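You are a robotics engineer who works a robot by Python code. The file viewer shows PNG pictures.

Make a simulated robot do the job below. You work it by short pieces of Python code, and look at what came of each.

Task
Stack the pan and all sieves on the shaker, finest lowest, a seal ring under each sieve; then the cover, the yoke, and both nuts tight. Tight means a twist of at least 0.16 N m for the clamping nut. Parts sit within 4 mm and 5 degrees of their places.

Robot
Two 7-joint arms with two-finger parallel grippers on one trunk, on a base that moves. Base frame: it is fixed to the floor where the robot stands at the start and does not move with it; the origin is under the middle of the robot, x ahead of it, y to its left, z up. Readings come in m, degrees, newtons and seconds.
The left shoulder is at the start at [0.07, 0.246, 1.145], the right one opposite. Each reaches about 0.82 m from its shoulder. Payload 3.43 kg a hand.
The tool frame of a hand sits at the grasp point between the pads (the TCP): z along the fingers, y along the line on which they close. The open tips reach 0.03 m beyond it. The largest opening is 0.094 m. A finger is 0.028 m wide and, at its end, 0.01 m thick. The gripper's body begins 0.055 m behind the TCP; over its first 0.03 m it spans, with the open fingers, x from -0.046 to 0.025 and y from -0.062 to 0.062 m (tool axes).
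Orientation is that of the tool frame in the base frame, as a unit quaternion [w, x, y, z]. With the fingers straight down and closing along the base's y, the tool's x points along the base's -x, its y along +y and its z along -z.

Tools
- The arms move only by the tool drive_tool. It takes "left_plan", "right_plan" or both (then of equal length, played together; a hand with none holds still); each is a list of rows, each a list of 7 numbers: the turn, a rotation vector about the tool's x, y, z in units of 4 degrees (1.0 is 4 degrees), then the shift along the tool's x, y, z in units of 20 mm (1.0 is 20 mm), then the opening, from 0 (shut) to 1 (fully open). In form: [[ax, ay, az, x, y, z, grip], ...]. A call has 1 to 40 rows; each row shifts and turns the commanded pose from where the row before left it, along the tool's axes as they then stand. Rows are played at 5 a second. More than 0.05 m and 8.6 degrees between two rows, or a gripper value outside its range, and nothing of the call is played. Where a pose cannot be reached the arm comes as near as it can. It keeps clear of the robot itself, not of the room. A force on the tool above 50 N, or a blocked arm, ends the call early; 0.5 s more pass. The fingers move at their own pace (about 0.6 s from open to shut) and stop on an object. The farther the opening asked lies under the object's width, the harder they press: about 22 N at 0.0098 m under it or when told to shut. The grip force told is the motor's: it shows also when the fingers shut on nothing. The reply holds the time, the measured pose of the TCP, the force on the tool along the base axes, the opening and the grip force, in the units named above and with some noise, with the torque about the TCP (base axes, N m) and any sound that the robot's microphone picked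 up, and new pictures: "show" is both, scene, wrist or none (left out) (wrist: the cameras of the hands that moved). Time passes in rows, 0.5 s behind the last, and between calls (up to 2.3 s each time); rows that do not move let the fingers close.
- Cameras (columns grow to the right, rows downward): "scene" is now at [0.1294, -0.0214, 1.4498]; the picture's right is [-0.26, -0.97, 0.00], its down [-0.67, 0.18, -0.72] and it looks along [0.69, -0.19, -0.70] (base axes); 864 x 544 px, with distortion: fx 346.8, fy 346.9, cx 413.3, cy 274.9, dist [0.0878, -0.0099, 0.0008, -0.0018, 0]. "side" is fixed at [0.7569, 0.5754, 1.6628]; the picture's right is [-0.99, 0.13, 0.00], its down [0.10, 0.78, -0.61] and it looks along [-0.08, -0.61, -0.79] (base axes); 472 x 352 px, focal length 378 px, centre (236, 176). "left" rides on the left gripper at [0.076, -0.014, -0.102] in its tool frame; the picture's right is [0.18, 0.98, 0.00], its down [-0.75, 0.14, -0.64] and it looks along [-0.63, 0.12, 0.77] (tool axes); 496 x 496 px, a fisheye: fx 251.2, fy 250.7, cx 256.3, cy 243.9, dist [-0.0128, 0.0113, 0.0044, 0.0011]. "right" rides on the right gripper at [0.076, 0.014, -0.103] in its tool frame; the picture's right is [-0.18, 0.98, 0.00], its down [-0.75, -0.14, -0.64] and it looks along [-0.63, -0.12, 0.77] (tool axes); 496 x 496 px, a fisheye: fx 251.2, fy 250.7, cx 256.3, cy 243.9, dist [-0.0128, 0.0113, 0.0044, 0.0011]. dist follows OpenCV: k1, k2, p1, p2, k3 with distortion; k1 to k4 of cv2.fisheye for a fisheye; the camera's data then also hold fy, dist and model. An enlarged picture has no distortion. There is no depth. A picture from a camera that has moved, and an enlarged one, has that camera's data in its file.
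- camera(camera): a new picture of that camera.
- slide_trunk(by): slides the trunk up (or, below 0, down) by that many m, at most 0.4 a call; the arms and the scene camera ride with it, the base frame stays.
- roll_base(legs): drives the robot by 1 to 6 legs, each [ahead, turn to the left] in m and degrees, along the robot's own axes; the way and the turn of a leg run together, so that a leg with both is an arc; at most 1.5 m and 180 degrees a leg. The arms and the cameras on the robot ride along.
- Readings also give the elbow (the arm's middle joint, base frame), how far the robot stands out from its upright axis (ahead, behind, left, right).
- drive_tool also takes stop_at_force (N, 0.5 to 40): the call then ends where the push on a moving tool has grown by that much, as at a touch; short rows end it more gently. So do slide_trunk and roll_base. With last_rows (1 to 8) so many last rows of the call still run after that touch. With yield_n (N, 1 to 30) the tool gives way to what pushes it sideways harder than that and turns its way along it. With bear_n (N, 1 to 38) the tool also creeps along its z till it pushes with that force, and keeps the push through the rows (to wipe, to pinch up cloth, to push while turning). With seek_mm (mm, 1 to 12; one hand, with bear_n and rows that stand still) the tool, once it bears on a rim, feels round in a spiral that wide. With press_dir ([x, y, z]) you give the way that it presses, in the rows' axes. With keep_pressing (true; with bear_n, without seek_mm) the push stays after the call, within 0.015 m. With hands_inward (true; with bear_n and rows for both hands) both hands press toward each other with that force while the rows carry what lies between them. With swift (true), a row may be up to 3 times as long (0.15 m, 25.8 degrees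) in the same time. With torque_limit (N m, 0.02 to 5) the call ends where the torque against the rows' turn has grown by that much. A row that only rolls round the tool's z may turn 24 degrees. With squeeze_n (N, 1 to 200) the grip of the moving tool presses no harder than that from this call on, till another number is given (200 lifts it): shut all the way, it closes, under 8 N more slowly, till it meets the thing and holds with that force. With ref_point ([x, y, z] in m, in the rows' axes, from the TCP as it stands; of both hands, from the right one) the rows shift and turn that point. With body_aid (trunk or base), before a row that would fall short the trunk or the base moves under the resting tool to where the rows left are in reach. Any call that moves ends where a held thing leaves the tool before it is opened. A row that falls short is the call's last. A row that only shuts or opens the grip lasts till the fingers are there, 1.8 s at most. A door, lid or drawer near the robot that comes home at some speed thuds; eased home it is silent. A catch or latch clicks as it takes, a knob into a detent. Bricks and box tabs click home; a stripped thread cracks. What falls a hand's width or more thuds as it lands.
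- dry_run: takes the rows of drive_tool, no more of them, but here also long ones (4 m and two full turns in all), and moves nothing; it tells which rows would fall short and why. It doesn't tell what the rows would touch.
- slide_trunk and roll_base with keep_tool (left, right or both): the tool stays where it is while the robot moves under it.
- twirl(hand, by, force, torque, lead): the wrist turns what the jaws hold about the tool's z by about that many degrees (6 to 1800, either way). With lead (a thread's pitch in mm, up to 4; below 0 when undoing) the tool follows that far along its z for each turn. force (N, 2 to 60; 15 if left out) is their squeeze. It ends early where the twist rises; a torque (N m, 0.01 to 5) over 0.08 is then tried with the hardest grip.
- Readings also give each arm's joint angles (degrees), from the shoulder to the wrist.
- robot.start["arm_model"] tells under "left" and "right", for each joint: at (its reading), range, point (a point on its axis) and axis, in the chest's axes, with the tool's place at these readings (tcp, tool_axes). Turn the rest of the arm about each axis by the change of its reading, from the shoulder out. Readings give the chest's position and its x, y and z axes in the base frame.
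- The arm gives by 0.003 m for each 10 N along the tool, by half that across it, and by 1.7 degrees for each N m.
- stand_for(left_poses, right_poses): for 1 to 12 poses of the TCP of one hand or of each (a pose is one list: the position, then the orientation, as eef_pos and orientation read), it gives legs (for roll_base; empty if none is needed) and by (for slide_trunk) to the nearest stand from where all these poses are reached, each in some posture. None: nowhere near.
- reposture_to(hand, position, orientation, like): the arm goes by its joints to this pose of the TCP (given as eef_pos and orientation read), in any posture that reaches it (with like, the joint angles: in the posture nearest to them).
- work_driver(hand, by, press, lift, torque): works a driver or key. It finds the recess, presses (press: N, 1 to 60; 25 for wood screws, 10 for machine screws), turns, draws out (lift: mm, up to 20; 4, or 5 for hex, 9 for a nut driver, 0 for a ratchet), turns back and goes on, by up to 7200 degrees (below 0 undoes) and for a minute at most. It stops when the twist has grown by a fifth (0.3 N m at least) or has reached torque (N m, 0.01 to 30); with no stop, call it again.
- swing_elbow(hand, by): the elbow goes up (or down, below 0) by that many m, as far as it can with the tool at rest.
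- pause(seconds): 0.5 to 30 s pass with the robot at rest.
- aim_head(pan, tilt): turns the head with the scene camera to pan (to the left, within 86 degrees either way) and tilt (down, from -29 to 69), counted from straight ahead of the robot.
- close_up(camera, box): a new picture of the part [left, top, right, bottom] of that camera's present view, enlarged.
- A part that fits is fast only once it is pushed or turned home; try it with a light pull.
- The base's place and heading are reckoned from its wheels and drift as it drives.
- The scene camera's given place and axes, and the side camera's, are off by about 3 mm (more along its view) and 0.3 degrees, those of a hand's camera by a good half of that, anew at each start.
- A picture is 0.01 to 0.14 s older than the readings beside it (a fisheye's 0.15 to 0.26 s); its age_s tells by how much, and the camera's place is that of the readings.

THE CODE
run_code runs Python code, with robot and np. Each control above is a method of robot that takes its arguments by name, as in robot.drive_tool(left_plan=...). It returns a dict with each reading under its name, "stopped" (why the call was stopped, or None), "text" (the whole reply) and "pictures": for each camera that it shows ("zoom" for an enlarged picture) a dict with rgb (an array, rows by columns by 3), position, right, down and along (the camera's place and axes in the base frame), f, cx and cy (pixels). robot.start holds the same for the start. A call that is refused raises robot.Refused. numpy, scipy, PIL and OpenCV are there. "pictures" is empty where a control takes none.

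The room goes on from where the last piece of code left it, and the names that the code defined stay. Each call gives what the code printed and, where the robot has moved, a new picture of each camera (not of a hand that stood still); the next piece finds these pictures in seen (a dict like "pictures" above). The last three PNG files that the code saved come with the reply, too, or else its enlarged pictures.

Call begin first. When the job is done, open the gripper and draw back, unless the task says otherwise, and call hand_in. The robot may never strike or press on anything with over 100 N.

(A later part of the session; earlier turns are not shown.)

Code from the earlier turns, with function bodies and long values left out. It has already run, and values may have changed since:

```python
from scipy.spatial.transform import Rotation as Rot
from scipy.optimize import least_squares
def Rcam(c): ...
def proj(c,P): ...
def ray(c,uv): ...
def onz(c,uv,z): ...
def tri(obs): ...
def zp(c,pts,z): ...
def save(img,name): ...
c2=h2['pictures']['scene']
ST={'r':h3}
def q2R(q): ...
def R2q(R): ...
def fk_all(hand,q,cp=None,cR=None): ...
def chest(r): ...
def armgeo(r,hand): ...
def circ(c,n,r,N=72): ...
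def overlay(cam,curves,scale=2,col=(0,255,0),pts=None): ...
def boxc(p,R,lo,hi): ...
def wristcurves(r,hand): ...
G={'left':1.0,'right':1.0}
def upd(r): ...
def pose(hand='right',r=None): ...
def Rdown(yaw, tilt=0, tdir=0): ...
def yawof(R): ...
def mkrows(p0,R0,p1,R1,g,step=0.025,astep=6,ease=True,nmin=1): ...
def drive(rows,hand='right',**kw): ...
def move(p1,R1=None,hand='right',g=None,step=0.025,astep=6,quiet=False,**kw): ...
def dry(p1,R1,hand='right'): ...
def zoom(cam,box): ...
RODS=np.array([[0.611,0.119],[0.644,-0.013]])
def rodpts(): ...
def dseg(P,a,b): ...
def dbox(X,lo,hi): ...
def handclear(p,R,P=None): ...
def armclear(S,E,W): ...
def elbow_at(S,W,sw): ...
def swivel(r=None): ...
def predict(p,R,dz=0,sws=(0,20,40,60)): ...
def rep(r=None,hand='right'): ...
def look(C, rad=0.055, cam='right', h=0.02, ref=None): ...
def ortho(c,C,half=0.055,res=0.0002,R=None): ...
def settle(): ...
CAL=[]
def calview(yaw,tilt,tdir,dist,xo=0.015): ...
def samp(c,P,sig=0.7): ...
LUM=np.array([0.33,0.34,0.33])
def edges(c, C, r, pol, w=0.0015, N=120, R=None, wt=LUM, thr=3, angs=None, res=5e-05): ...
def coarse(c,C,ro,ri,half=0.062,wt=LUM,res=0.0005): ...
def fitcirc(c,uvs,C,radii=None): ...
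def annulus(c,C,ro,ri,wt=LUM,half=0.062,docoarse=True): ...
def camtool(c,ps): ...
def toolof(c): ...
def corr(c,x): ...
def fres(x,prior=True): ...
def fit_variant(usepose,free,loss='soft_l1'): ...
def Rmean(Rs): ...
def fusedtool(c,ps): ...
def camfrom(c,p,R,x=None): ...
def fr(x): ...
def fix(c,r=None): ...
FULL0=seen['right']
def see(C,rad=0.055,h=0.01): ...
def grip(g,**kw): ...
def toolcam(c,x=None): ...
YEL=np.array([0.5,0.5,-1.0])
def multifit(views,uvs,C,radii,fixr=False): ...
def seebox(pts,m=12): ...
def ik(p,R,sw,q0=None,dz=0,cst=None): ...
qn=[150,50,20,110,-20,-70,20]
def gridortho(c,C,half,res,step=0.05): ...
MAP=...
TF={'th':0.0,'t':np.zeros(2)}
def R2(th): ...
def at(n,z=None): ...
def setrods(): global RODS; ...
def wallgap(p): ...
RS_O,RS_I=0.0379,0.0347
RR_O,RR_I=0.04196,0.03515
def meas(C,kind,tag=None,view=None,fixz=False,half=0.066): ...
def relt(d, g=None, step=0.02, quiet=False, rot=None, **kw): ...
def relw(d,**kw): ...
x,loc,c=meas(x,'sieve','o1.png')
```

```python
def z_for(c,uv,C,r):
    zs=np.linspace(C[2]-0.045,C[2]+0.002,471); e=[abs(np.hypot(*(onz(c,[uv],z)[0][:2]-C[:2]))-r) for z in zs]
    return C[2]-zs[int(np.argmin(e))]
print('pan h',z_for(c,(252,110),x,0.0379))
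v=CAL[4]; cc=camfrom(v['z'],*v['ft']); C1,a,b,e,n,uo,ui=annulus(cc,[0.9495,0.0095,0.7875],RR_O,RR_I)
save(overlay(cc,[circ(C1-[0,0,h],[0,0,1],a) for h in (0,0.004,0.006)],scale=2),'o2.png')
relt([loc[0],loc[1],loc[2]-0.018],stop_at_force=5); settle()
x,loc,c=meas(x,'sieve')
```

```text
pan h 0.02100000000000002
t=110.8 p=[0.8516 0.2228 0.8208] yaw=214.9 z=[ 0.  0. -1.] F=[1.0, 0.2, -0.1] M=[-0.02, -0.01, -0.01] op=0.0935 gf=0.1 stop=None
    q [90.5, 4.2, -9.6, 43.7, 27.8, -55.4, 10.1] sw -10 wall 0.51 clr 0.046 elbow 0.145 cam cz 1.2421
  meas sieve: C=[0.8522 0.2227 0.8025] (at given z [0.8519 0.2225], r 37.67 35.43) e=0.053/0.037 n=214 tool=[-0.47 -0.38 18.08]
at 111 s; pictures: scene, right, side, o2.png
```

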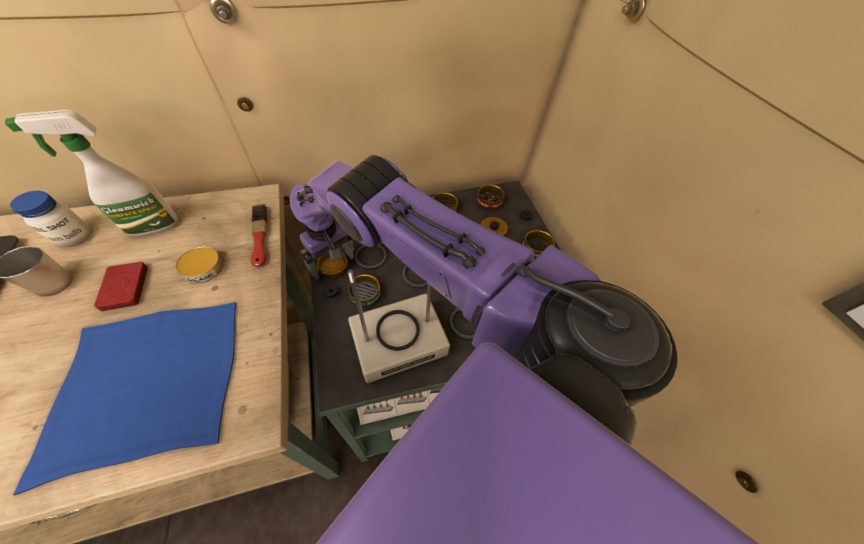

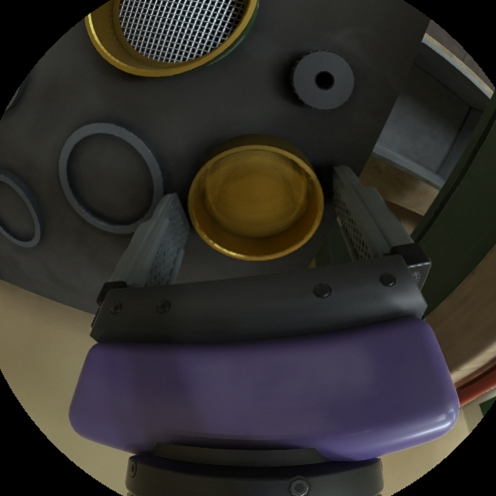

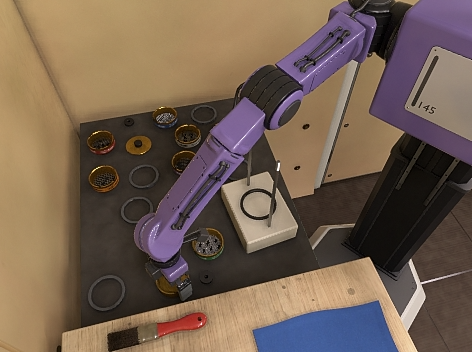

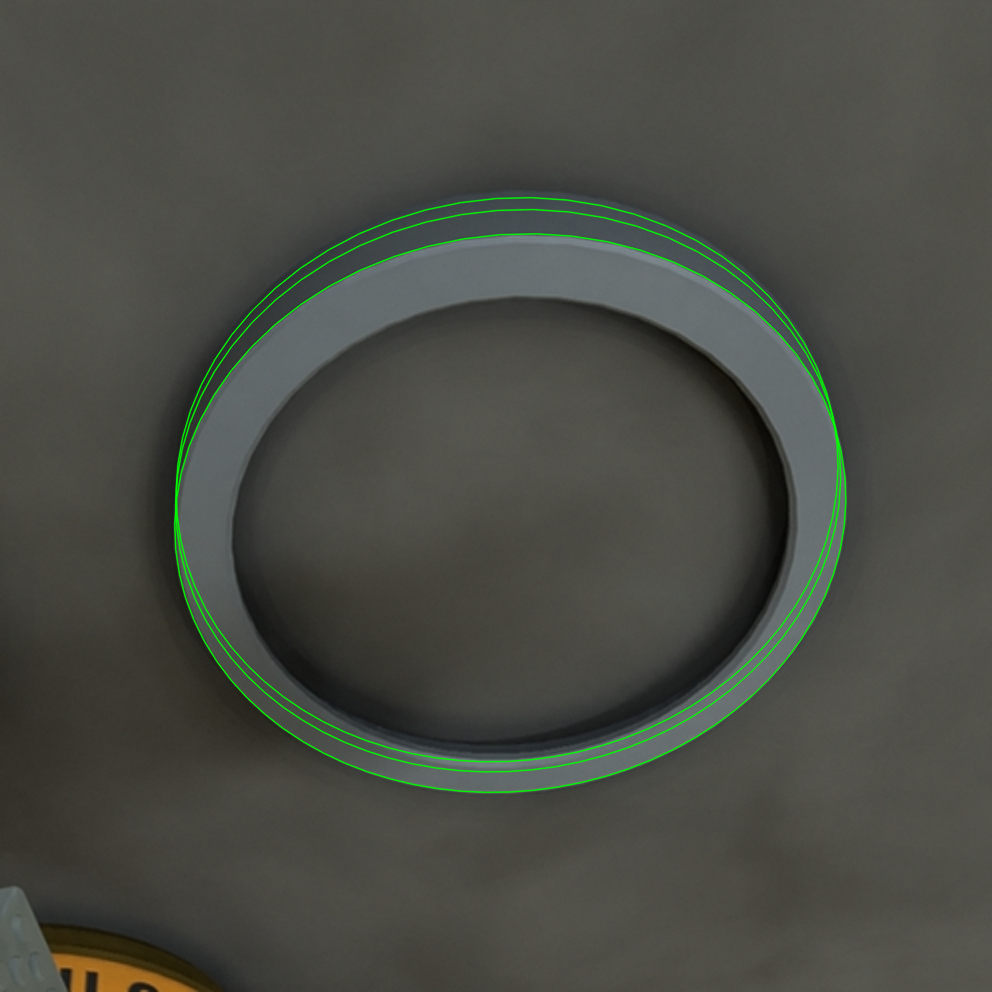

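```python
grip(0.0,squeeze_n=15); settle(); rep()
relt([0,0,-0.02],step=0.008); settle()
def held(kind,zloc,tag=None):
    # pose of the held part's top face in tool axes
    ro,ri,wt=(RR_O,RR_I,LUM) if kind=='ring' else (RS_O,RS_I,YEL)
    Rv=Rdown(180); ref=camfrom(FULL0,np.zeros(3),Rv); C=np.array([0,0,-zloc])
    c=camfrom(look(C,ro+0.012,h=0,ref=ref),np.zeros(3),Rv)
    C1,a,b,e,n,uo,ui=annulus(c,C,ro,ri,wt=wt,half=0.05)
    us=[uo,ui] if kind=='ring' else [uo]; rs=[ro,ri]
    x,e2=multifit([c],[us],C1,rs,fixr=True)
    def f(y):
        Rt=Rot.from_rotvec([y[3],y[4],0]).as_matrix(); out=[]
        for uv,r in zip(us,rs):
            d=ray(c,uv); nn=Rt[:,2]; t=((y[:3]-c['position'])@nn)/(d@nn); P=c['position']+d*t[:,None]
            out.append((np.linalg.norm(P-y[:3],axis=1)-r)*1000)
        return np.concatenate(out)
    s=least_squares(f,np.r_[x,0,0],loss='cauchy',f_scale=0.1,x_scale=[.001,.001,.001,.01,.01])
    nrm=Rv.T@Rot.from_rotvec([s.x[3],s.x[4],0]).as_matrix()[:,2]
    loc=Rv.T@x
    print(f'  held {kind}: level fit {(loc*1000).round(2)} e={e2:.3f} n={n}; free fit {(Rv.T@s.x[:3]*1000).round(2)} lean x,y {np.degrees(nrm[:2]).round(2)} e={np.median(np.abs(s.fun)):.3f}')
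    if tag: save(overlay(c,[circ(x,[0,0,1],ro),circ(x,[0,0,1],ri)],scale=1),tag)
    return loc,nrm,c
HL,nrm,c=held('sieve',0.018,'o1.png')
```

```text
t=113.4 p=[0.8517 0.2227 0.8205] yaw=214.9 z=[-0.001  0.002 -1.   ] F=[-0.2, -1.8, -0.4] M=[0.04, 0.03, 0.0] op=0.0773 gf=12.7 stop=None
    q [90.3, 4.3, -9.5, 43.4, 27.8, -55.5, 10.0] sw -10 wall 0.51 clr 0.046 elbow 0.145 cam cz 1.2421
t=114.9 p=[0.8518 0.2233 0.8403] yaw=214.9 z=[ 0.  0. -1.] F=[-0.1, -0.2, -0.6] M=[0.01, -0.02, 0.03] op=0.0773 gf=13.2 stop=None
    q [94.5, 3.8, -9.7, 48.1, 27.4, -55.0, 9.7] sw -9 wall 0.51 clr 0.059 fore 0.145 cam cz 1.2421
  held sieve: level fit [-0.24  0.01 18.17] e=0.043 n=213; free fit [-0.21  0.03 18.08] lean x,y [-0.13  0.08] e=0.034
at 115 s; pictures: scene, right, side, o1.png
```

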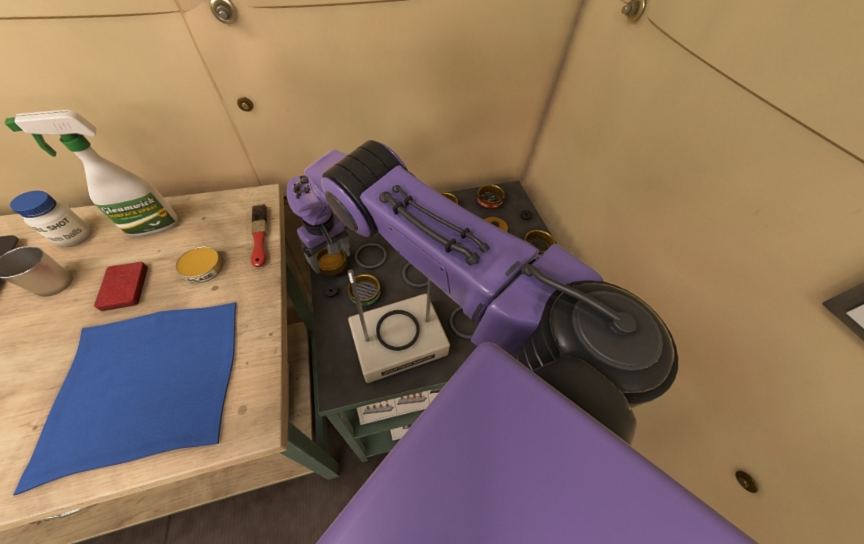

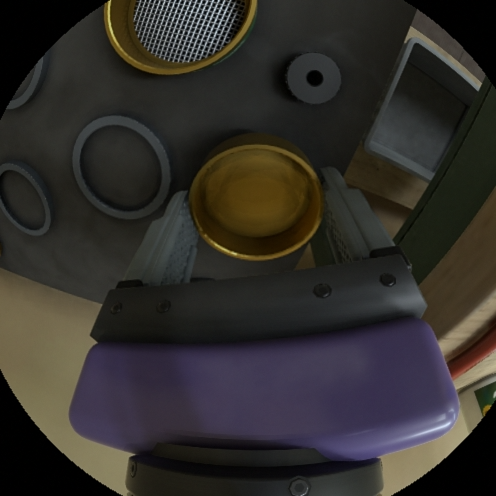

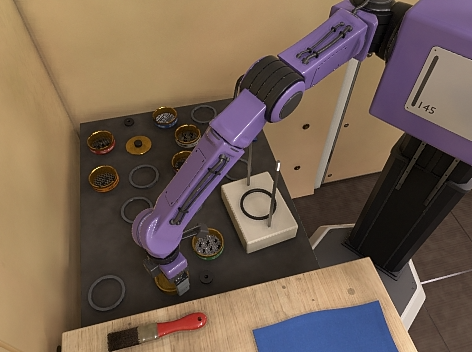

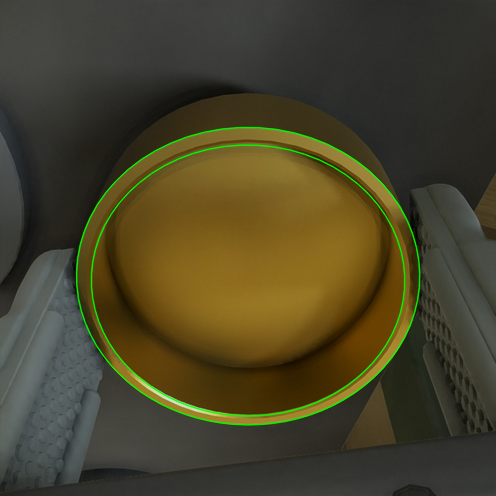

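```python
print('pan h',z_for(c,(248,94),Rdown(180)@HL,0.0379))
move([0.85,0.22,0.98],Rdown(215)); move([0.82,0.15,1.17],Rdown(225))
bx,by,bh=ST['r']['robot x, y, heading']
def cst_for(h,b=None,z=1.25):
    b=(bx,by) if b is None else b
    return np.array([b[0],b[1],z]),Rot.from_euler('z',h,degrees=True).as_matrix()
for h in (25,15,5):
    cs=cst_for(h); S=cs[0]+cs[1]@[0.07,-0.246,0]
    for z in (0.88,1.16):
        for sw in (-10,10,30,50):
            p=at('seat',z); R=Rdown(244); W=p+[0,0,0.19]; E=elbow_at(S,W,sw)
            print(h,z,sw,ik(p,R,sw,qn,cst=cs),armclear(S,E,W),handclear(p,R),'wall %.2f'%wallgap(E))
```

```text
pan h 0.021699999999999997
t=117.6 p=[0.8484 0.2204 0.9779] yaw=214.9 z=[ 0.002 -0.006 -1.   ] F=[0.1, 0.3, 0.1] M=[-0.05, 0.02, -0.01] op=0.0773 gf=12.8 stop=None
    q [117.3, 2.4, -10.6, 65.7, 26.6, -61.3, 11.8] sw -8 wall 0.51 clr 0.147 fore 0.141 cam cz 1.2421
t=120.4 p=[0.8218 0.1502 1.1714] yaw=225.0 z=[ 0.     0.004 -1.   ] F=[0.4, 0.9, -0.3] M=[0.02, 0.01, 0.02] op=0.0773 gf=12.8 stop=None
    q [149.2, 5.3, -12.8, 83.8, 23.9, -76.8, 5.4] sw -3 wall 0.45 clr 0.235 upper 0.171 fing cz 1.2421
25 0.88 -10 [126. -19.   2. 112.  40. -18. -53.] (np.float64(0.019), 'fore') (np.float64(0.013), 'wrist') wall 0.48
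25 0.88 10 [124.  -2.  12. 112. -31. -18.   8.] (np.float64(0.007), 'fore') (np.float64(0.013), 'wrist') wall 0.41
25 0.88 30 [119.  15.  22. 112. -64. -33.  37.] (np.float64(-0.006), 'fore') (np.float64(0.013), 'wrist') wall 0.33
25 0.88 50 [109.  31.  35. 112. -75. -50.  46.] (np.float64(-0.02), 'fore') (np.float64(0.013), 'wrist') wall 0.27
25 1.16 -10 [173. -11.   8. 118.  29. -62. -20.] (np.float64(0.235), 'fore') (np.float64(0.046), 'fing') wall 0.40
25 1.16 10 [169.   7.  17. 118.   5. -62.   0.] (np.float64(0.232), 'fore') (np.float64(0.046), 'fing') wall 0.32
25 1.16 30 [162.  24.  27. 118. -15. -70.  20.] (np.float64(0.226), 'fore') (np.float64(0.046), 'fing') wall 0.25
25 1.16 50 [150.  39.  42. 118. -28. -83.  38.] (np.float64(0.217), 'fore') (np.float64(0.046), 'fing') wall 0.20
15 0.88 -10 [125. -27.   7. 102.  32. -25. -41.] (np.float64(0.017), 'fore') (np.float64(0.013), 'wrist') wall 0.46
15 0.88 10 [121. -11.  17. 102. -20. -25.  -0.] (np.float64(0.006), 'fore') (np.float64(0.013), 'wrist') wall 0.39
15 0.88 30 [115.   4.  28. 102. -52. -36.  26.] (np.float64(-0.006), 'fore') (np.float64(0.013), 'wrist') wall 0.33
15 0.88 50 [105.  18.  42. 102. -67. -53.  38.] (np.float64(-0.018), 'fore') (np.float64(0.013), 'wrist') wall 0.26
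15 1.16 -10 [167. -14.  17. 108.  30. -65. -18.] (np.float64(0.233), 'fore') (np.float64(0.046), 'fing') wall 0.39
15 1.16 10 [161.   2.  26. 108.   6. -65.   0.] (np.float64(0.231), 'fore') (np.float64(0.046), 'fing') wall 0.32
15 1.16 30 [152.  16.  38. 108. -13. -72.  19.] (np.float64(0.225), 'fore') (np.float64(0.046), 'fing') wall 0.26
15 1.16 50 [138.  28.  53. 108. -27. -85.  35.] (np.float64(0.216), 'fore') (np.float64(0.046), 'fing') wall 0.21
5 0.88 -10 [ 123.  -35.   10.   91.  192.   32. -230.] (np.float64(0.016), 'fore') (np.float64(0.013), 'wrist') wall 0.44
5 0.88 10 [118. -20.  21.  91. -12. -32.  -5.] (np.float64(0.006), 'fore') (np.float64(0.013), 'wrist') wall 0.38
5 0.88 30 [111.  -7.  32.  91. -42. -41.  17.] (np.float64(-0.004), 'fore') (np.float64(0.013), 'wrist') wall 0.32
5 0.88 50 [102.   5.  46.  91. -60. -56.  30.] (np.float64(-0.014), 'fore') (np.float64(0.013), 'wrist') wall 0.27
5 1.16 -10 [162. -20.  24.  97.  30. -69. -17.] (np.float64(0.231), 'fore') (np.float64(0.046), 'fing') wall 0.39
5 1.16 10 [154.  -6.  34.  97.   8. -69.  -1.] (np.float64(0.229), 'fore') (np.float64(0.046), 'fing') wall 0.32
5 1.16 30 [144.   7.  46.  97. -12. -76.  16.] (np.float64(0.223), 'fore') (np.float64(0.046), 'fing') wall 0.27
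5 1.16 50 [131.  16.  61.  97. -26. -88.  32.] (np.float64(0.215), 'fore') (np.float64(0.046), 'fing') wall 0.22
at 120 s; pictures: scene, right, side
```

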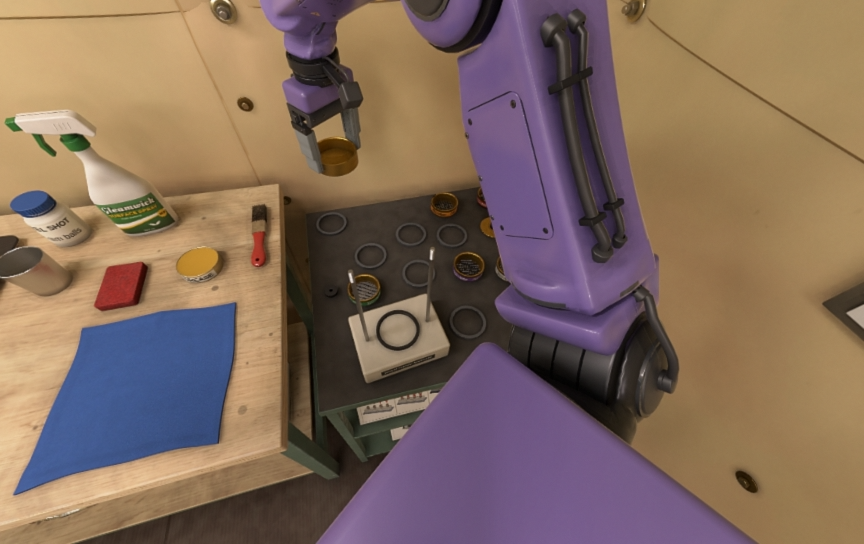

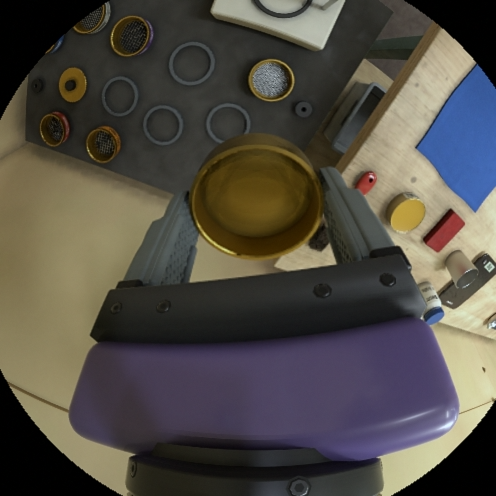

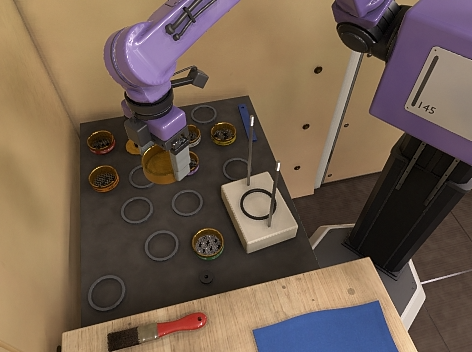

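```python
print('cabinet',onz(c2,[(90,255),(230,208)],0))
move([0.74,0.16,1.18],Rdown(240))
def base():
    return ST['r']['robot x, y, heading']
def roll(legs,**kw):
    r=upd(robot.roll_base(legs=legs,**kw)); rep(r); print('    base',base(),r['stands out']); return r
roll([[0,58],[0.113,0]])
```

```text
cabinet [[-0.7286  2.0991  0.    ]
 [-0.0259  2.1644  0.    ]]
t=122.2 p=[0.7389 0.1603 1.1811] yaw=240.0 z=[ 0.    -0.004 -1.   ] F=[0.0, -0.2, -0.5] M=[-0.03, -0.02, -0.01] op=0.0773 gf=13.0 stop=None
    q [161.1, 1.1, -6.7, 100.4, 20.9, -71.5, -4.0] sw -1 wall 0.43 clr 0.239 upper 0.098 fing cz 1.2454
t=126.9 p=[0.3239 0.6947 1.1802] yaw=299.7 z=[ 0.004 -0.005 -1.   ] F=[-0.3, -0.1, -1.8] M=[0.02, 0.0, 0.0] op=0.0773 gf=12.9 stop=None
    q [161.1, 1.2, -6.7, 100.3, 20.9, -71.5, -4.1] sw -1 wall 0.86 clr 0.247 upper 0.55 cam cz 1.2444
    base [0.1524, 0.1441, 103.3] [0.6, 0.272, 0.329, 0.35]
at 127 s; pictures: scene, right, left, side
```

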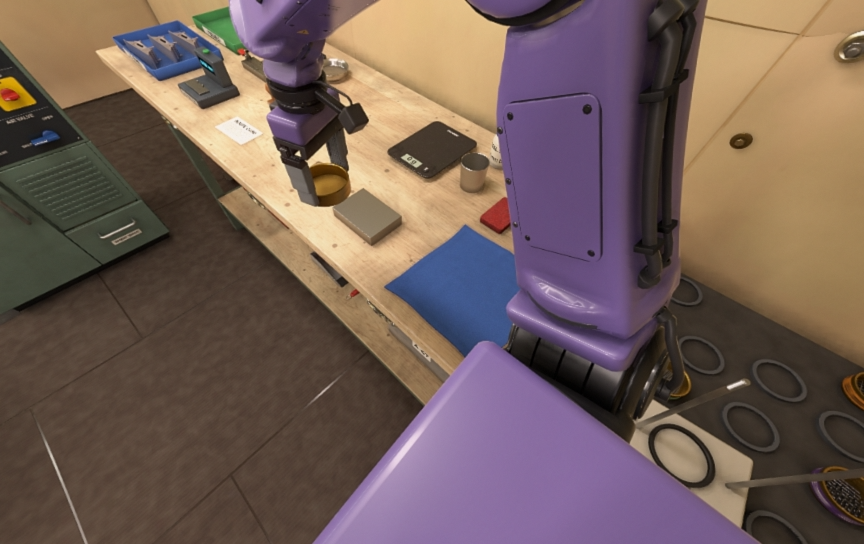

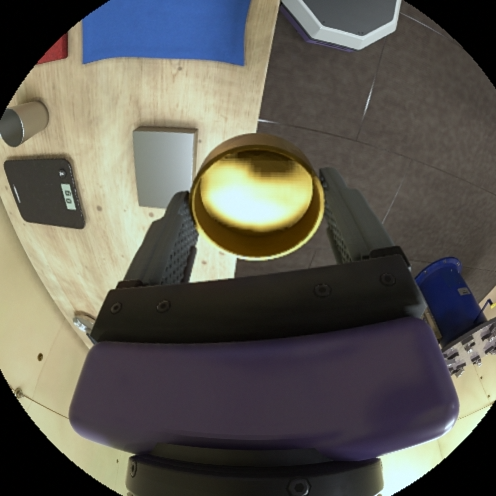

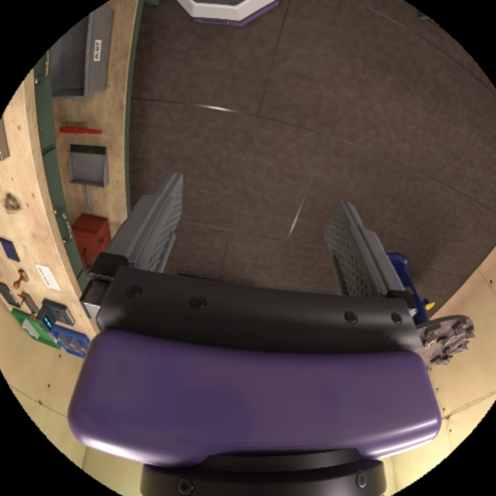

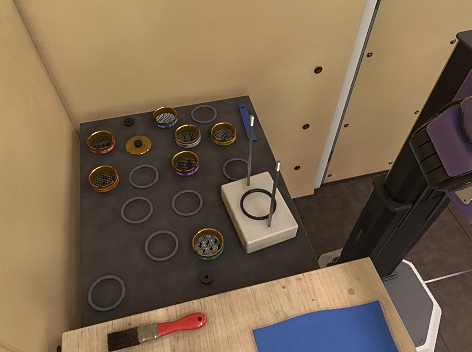

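```python
roll([[0,-88]])
upd(robot.aim_head(pan=-25,tilt=52)); settle()
fl=fix(robot.camera(camera='right')['pictures']['right'])
save(gridortho(fl,[0.8,-0.05,0.787],0.42,0.0008),'o1.png')
```

```text
t=131.4 p=[ 0.6882 -0.0648  1.181 ] yaw=206.1 z=[-0.001 -0.004 -1.   ] F=[0.2, -0.7, -0.3] M=[-0.01, -0.01, 0.02] op=0.0773 gf=13.1 stop=None
    q [161.0, 1.2, -6.7, 100.3, 20.8, -71.5, -4.0] sw -1 wall 0.39 clr 0.248 fore 0.053 fing cz 1.2444
    base [0.1505, 0.1436, 9.4] [0.599, 0.272, 0.329, 0.35]
at 133 s; pictures: scene, right, left, side, o1.png
```

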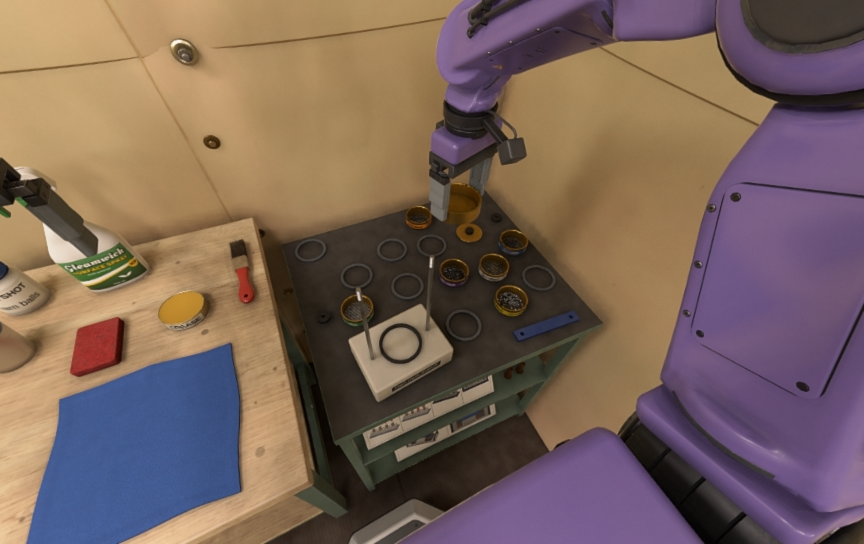

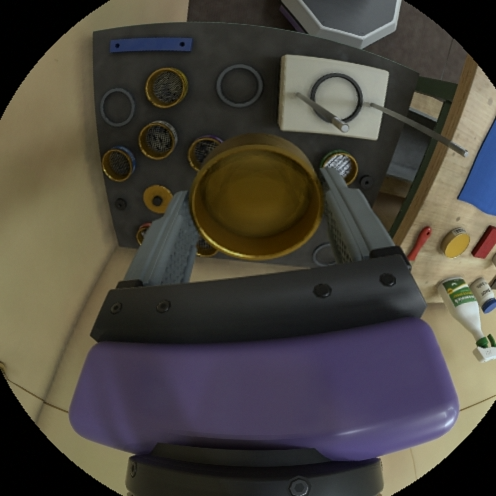

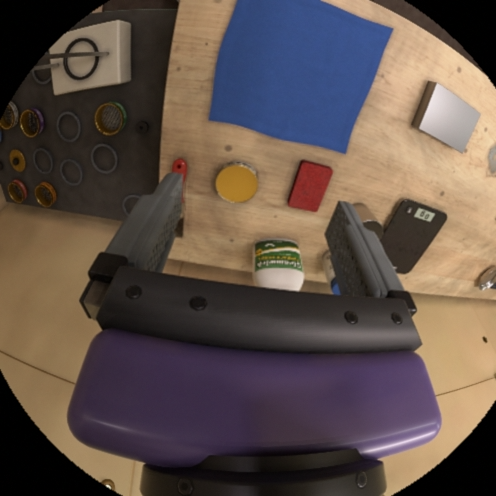

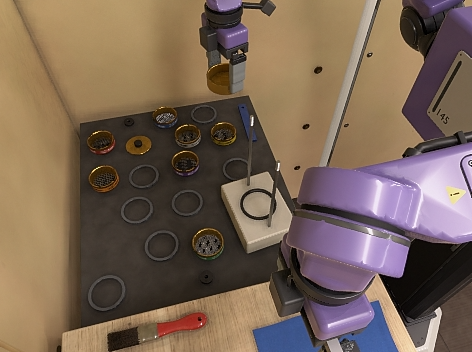

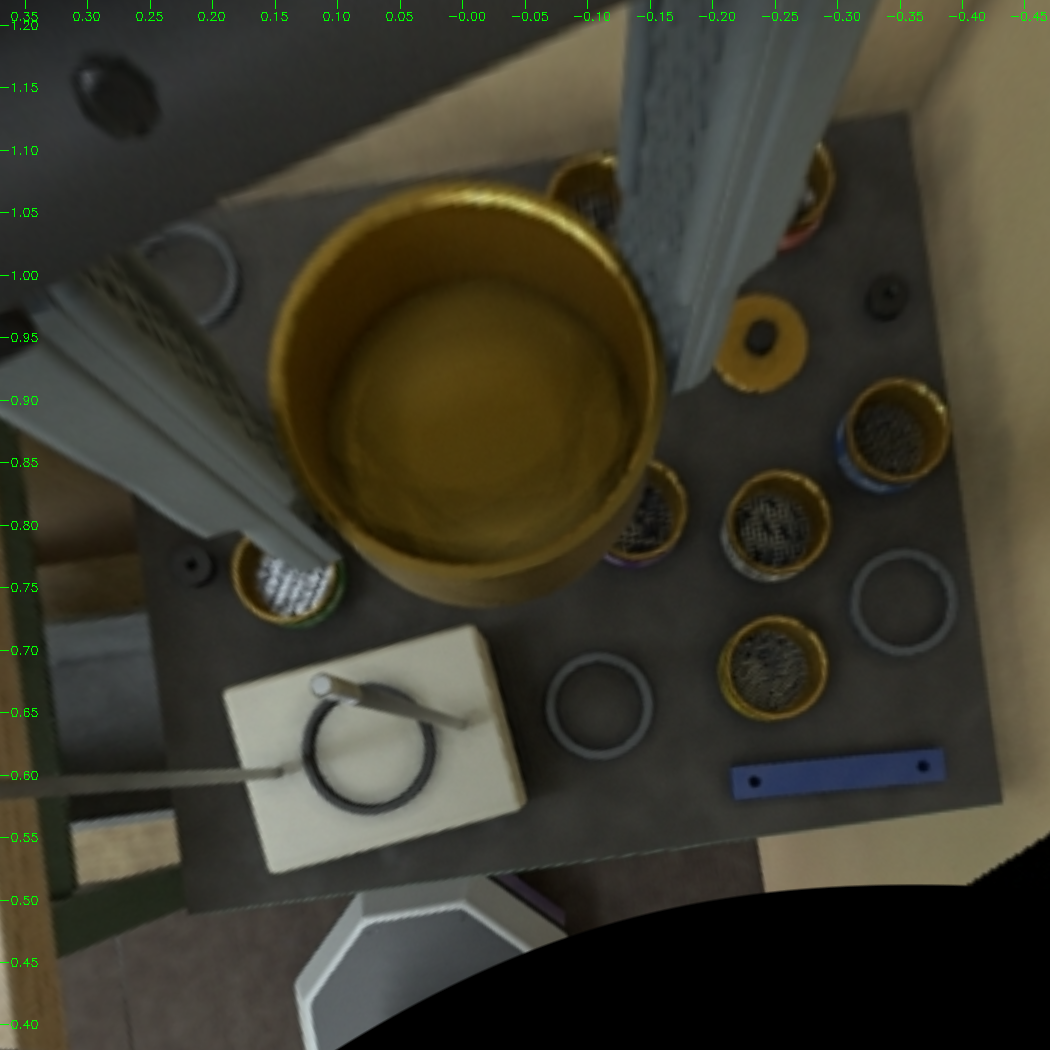

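```python
ZT=0.7805; ZRING=0.7875; ZSV=0.8125
ONTABLE=set('ABCDEFG')|{'green','yellow','blue','white','red','purple','orange'}
def reloc(c,names,extra=(),apply=True):
    src=[];dst=[]
    for n in names:
        kind='ring' if len(n)==1 else 'sieve'
        ro,ri,wt,z=(RR_O,RR_I,LUM,ZRING) if kind=='ring' else (RS_O,RS_I,YEL,ZSV)
        C=coarse(c,at(n,z),ro,ri,half=ro+0.03,wt=wt); src.append(MAP[n]); dst.append(C[:2])
    for n,p in extra: src.append(MAP[n]); dst.append(np.array(p)[:2])
    src=np.array(src); dst=np.array(dst)
    f=lambda x:((src@R2(x[0]).T+x[1:]-dst)*1000).ravel()
    s=least_squares(f,np.r_[TF['th'],TF['t']],loss='cauchy',f_scale=2,x_scale=[1,.01,.01])
    print('  reloc',s.x,dict(zip(list(names)+[e[0] for e in extra],s.fun.reshape(-1,2).round(1).tolist())))
    if apply: TF['th']=s.x[0]; TF['t']=s.x[1:]; setrods()
    return s.x
reloc(fl,['F','G','yellow','white','blue'])
sc2=robot.camera(camera='scene')['pictures']['scene']
reloc(sc2,['A','B','C','D','E','F','G','yellow','white','blue','purple'],apply=False)
print(at('seat'),RODS)
move(at('seat',1.175)+[0.0,0,0],Rdown(244)); settle()
```

```text
reloc [ 0.6753 -0.0125 -0.013 ] {'F': [-5.3, 1.3], 'G': [-0.4, 2.3], 'yellow': [0.3, -1.9], 'white': [-0.2, -0.1], 'blue': [2.9, -3.7]}
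  reloc [-0.8837 -0.0028  0.0141] {'A': [-3.6, -7.7], 'B': [-0.6, -3.8], 'C': [-1.2, -2.2], 'D': [0.1, -0.9], 'E': [-3.8, 0.3], 'F': [1.3, 3.1], 'G': [-1.8, 5.8], 'yellow': [3.1, 1.8], 'white': [1.0, 0.3], 'blue': [0.5, -4.1], 'purple': [3.1, 1.0]}
[0.6128 0.0573] [[ 0.595   0.1221]
 [ 0.6305 -0.008 ]]
t=135.6 p=[0.6134 0.0601 1.1761] yaw=244.0 z=[-0.005  0.004 -1.   ] F=[-0.2, 0.2, -0.4] M=[0.01, -0.01, 0.01] op=0.0773 gf=13.0 stop=None
    q [168.4, 0.1, 14.1, 111.7, 15.3, -67.2, -20.6] sw 3 wall 0.42 clr 0.249 fore 0.057 fing cz 1.2453
at 136 s; pictures: scene, right, side
```

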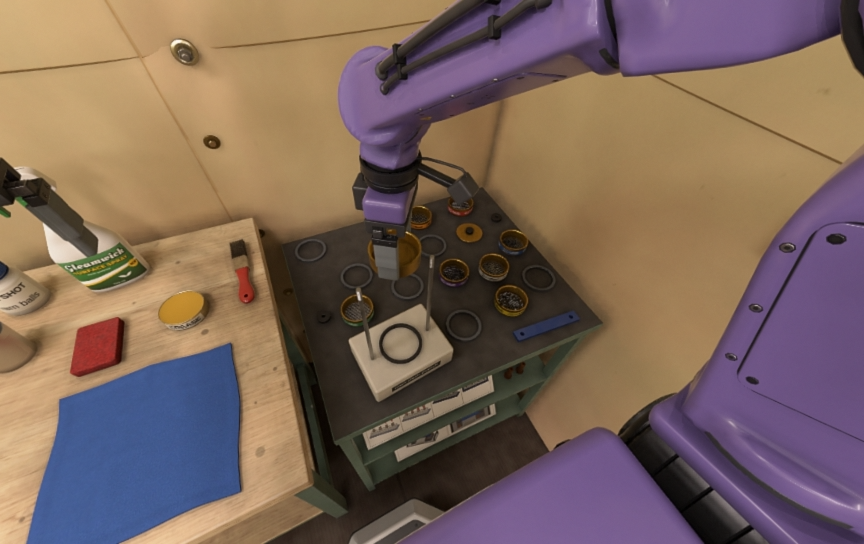

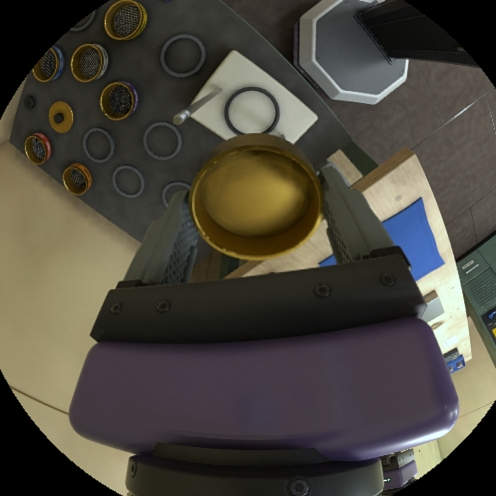

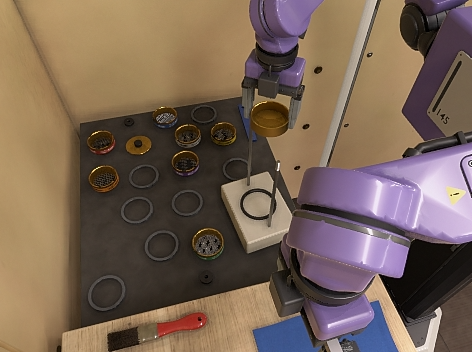

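```python
def seatmeas(C,tag=None,angs=None):
    c=see(C,0.062,0.0)
    C1=coarse(c,C,0.046,0.039,half=0.07,wt=-LUM)
    for w in (0.003,0.0015):
        uo,_=edges(c,C1,0.046,+1,w,thr=15,angs=angs); ui,_=edges(c,C1,0.0395,-1,w,thr=15,angs=angs)
        x,e,n=fitcirc(c,[uo,ui],C1); C1=np.r_[x[:2],C1[2]]
    print('  seat',C1,x[2:]*1000,round(e,3),n,'tool',(c['tool'][1].T@(C1-c['tool'][0])*1000).round(2))
    if tag:
        im=overlay(c,[circ(C1,[0,0,1],x[2]),circ(C1,[0,0,1],x[3])],scale=2); save(im,tag)
    return C1,c
Cs,c=seatmeas(at('seat',0.844),'o1.png')
fl=fix(robot.camera(camera='right')['pictures']['right'])
reloc(fl,['F','D','C','E','purple'],extra=[('seat',Cs)])
save(overlay(fl,[np.array([[x,y,0.84],[x,y,1.09]]) for x,y in RODS],scale=2),'o2.png')
```

```text
seat [0.6215 0.0571 0.844 ] [46.9732 38.5313] 0.248 103 tool [  0.7   -9.67 332.31]
  reloc [-0.3061 -0.005  -0.0019] {'F': [-0.2, -0.2], 'D': [-0.5, -0.3], 'C': [0.7, 0.4], 'E': [-0.8, 0.2], 'purple': [3.8, -0.8], 'seat': [-0.1, 0.7]}
at 136 s; pictures: o1.png, o2.png
```

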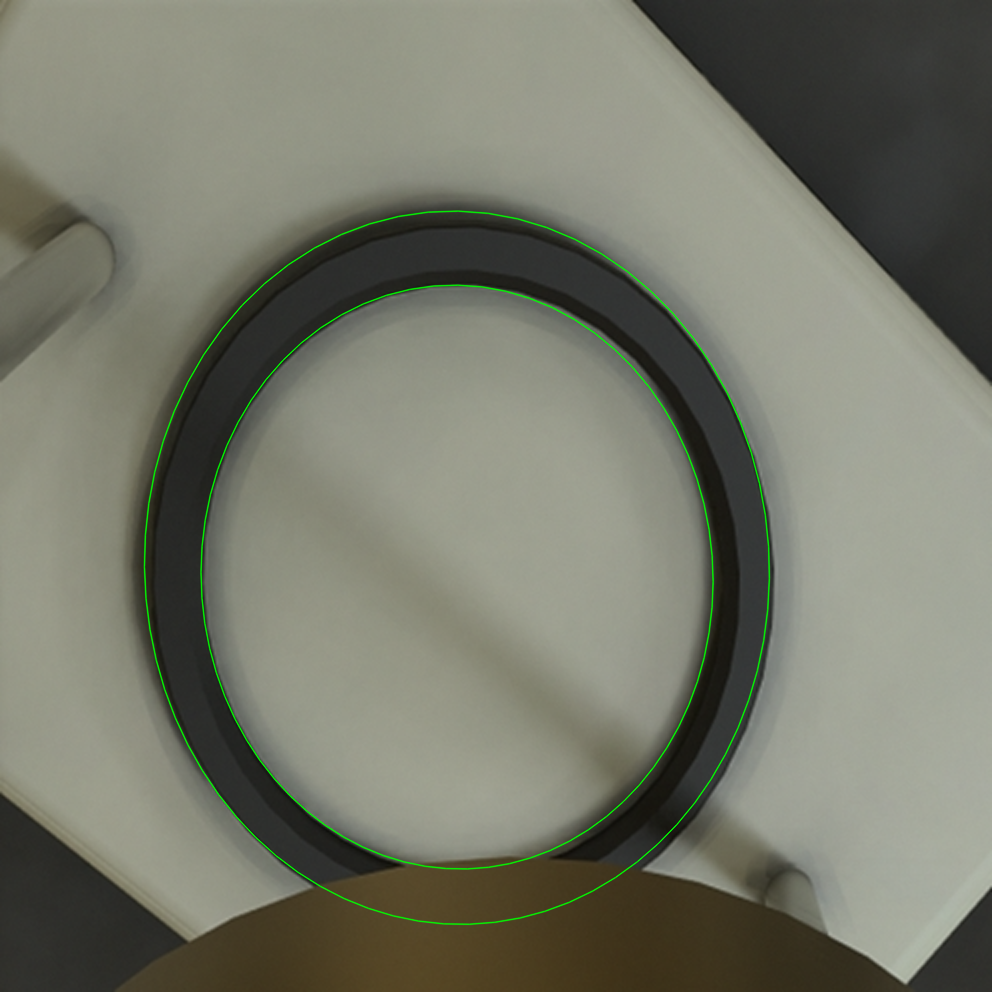

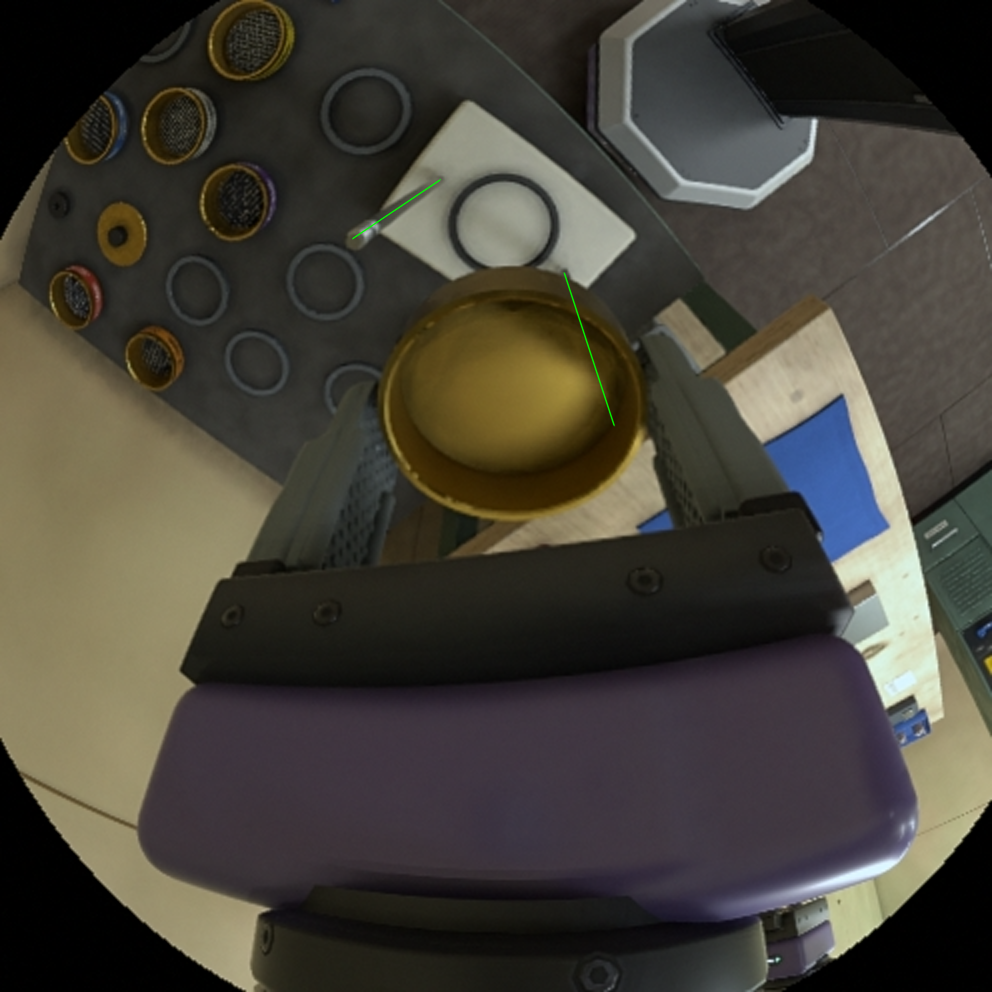

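```python
def remap(c,names):
    for n in names:
        kind='ring' if len(n)==1 else 'sieve'
        ro,ri,wt,z=(RR_O,RR_I,LUM,ZRING) if kind=='ring' else (RS_O,RS_I,YEL,ZSV)
        C=coarse(c,at(n,z),ro,ri,half=ro+0.03,wt=wt); new=R2(-TF['th'])@(C[:2]-TF['t']); print(n,MAP[n],new); MAP[n]=tuple(new)
remap(fl,['yellow','white'])
YP=244
move(np.r_[Cs[:2],1.15],Rdown(YP))
move(np.r_[Cs[:2],1.00],Rdown(YP),stop_at_force=5); settle()
Cs2,c=seatmeas(Cs,'o1.png')
zz=zoom('scene',[320,150,480,400])
save(zz,'o2.png')
```

```text
yellow (0.692, -0.239) [ 0.6885 -0.2355]
white (0.802, -0.241) [ 0.7995 -0.237 ]
t=137.2 p=[0.6212 0.0548 1.1524] yaw=244.0 z=[ 0.003 -0.005 -1.   ] F=[0.3, 0.5, -0.7] M=[0.01, -0.03, -0.01] op=0.0773 gf=12.8 stop=None
    q [165.2, -0.5, 13.1, 112.2, 13.0, -62.4, -22.4] sw 3 wall 0.42 clr 0.228 fore 0.04 fing cz 1.2453
t=143.8 p=[0.6195 0.0577 0.9973] yaw=244.0 z=[-0.006 -0.001 -1.   ] F=[0.3, -0.5, -0.9] M=[0.01, 0.02, -0.02] op=0.0773 gf=12.7 stop=None
    q [144.1, -5.1, 11.2, 113.6, 4.2, -35.6, -29.0] sw 2 wall 0.44 clr 0.095 fore 0.017 box cz 1.2453
  seat [0.6203 0.0588 0.844 ] [46.5993 39.1335] 0.103 84 tool [ -1.2   -0.8  153.17]
at 144 s; pictures: scene, right, side, o1.png, o2.png
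```

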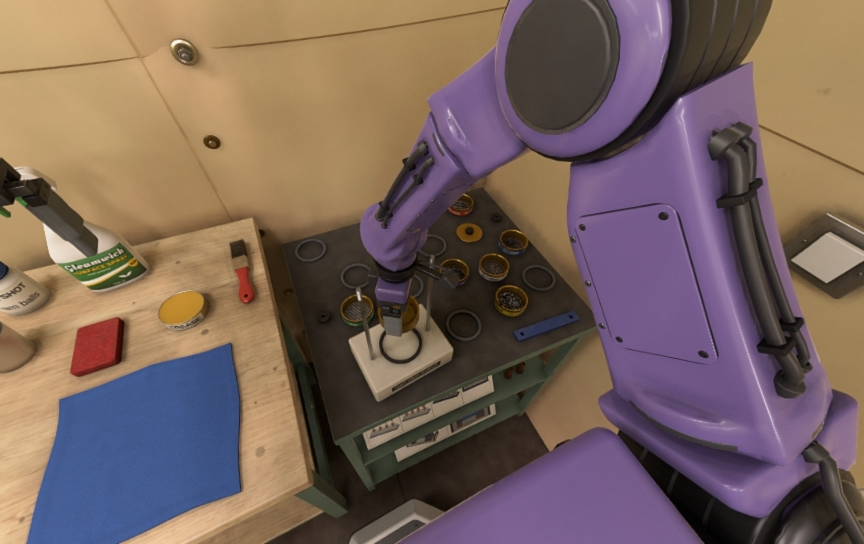

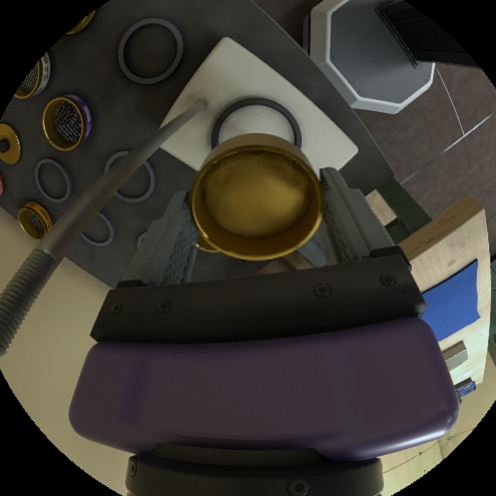

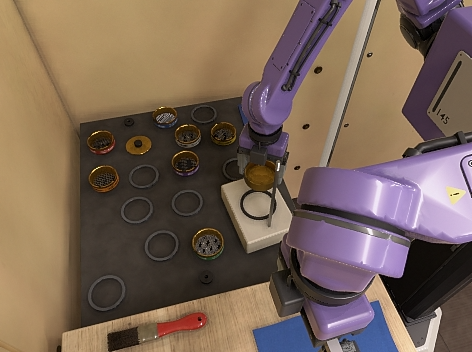

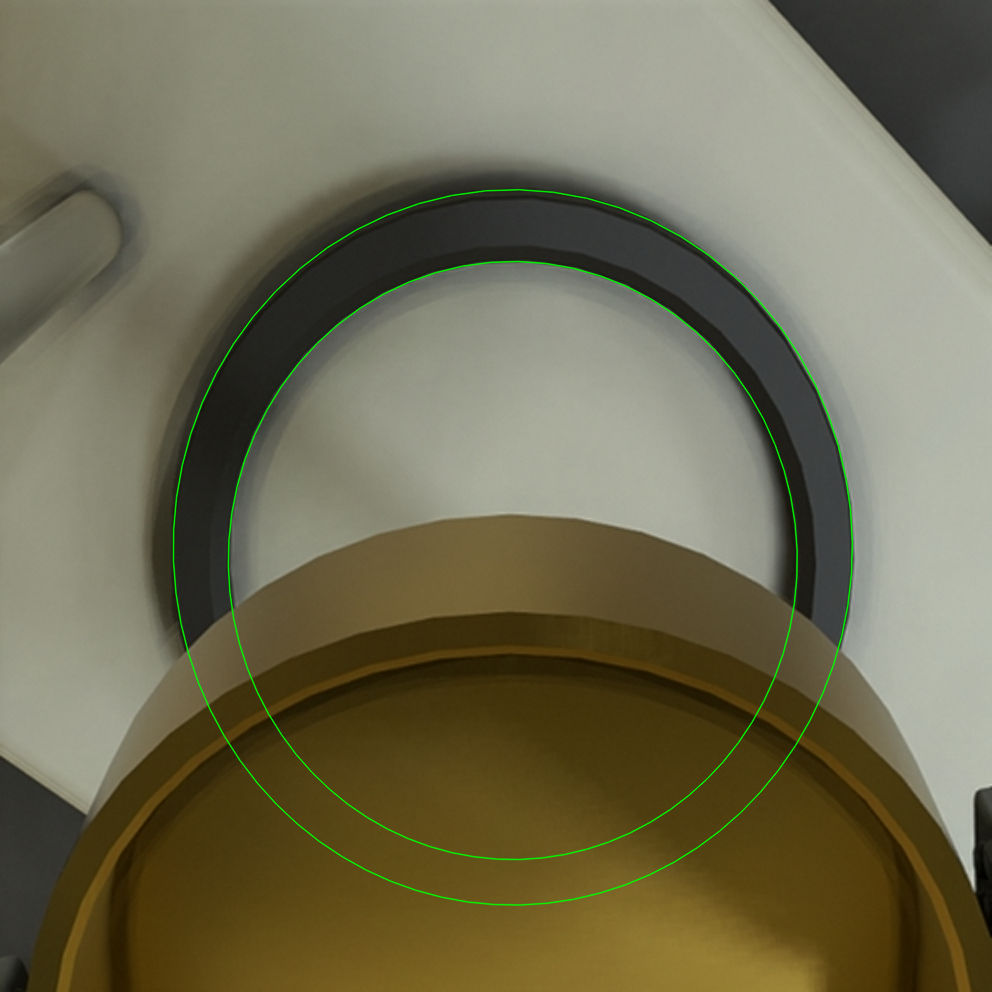

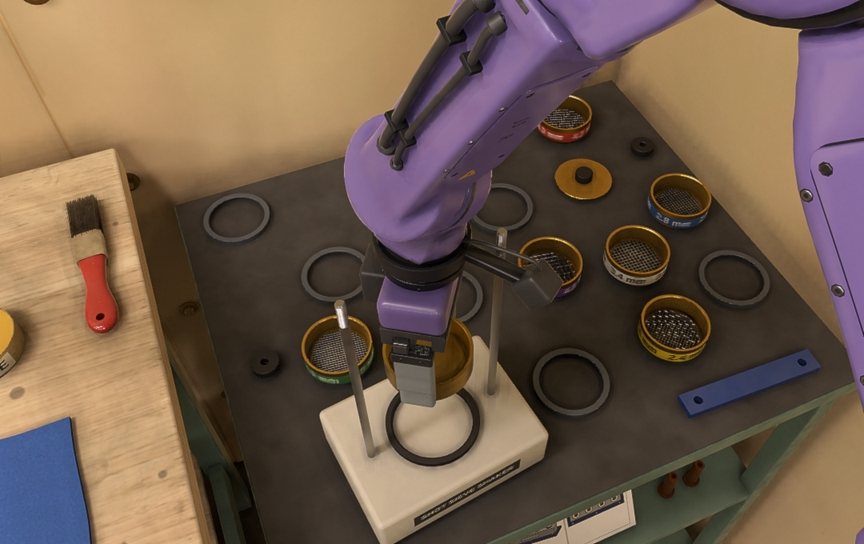

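```python
print(predict(np.r_[Cs2[:2],0.88],Rdown(YP),sws=(0,5)))
move(np.r_[Cs2[:2],0.935],Rdown(YP),stop_at_force=5); settle()
Cs3,c=seatmeas(Cs2,'o1.png',angs=np.linspace(YP-70,YP+70,80))
zz=zoom('scene',[340,230,460,380]); save(zz,'o2.png')
zz=zoom('side',[210,80,330,220]); save(zz,'o3.png')
```

```text
['reach 0.427', (np.float64(0.012), 'wrist'), (0, (np.float64(0.018), 'fore')), (5, (np.float64(0.015), 'fore'))]
t=147.5 p=[0.6229 0.0584 0.9345] yaw=244.0 z=[ 0.  0. -1.] F=[-1.1, 0.3, 0.0] M=[0.04, 0.01, -0.05] op=0.0773 gf=13.5 stop=None
    q [133.4, -6.9, 9.5, 110.2, 1.3, -26.5, -31.1] sw 2 wall 0.45 clr 0.044 fore 0.019 wrist cz 1.2453
  seat [0.6211 0.0591 0.844 ] [46.6035 38.9273] 0.104 123 tool [-0.15  1.71 90.79]
at 148 s; pictures: scene, right, side, o1.png, o2.png, o3.png
```

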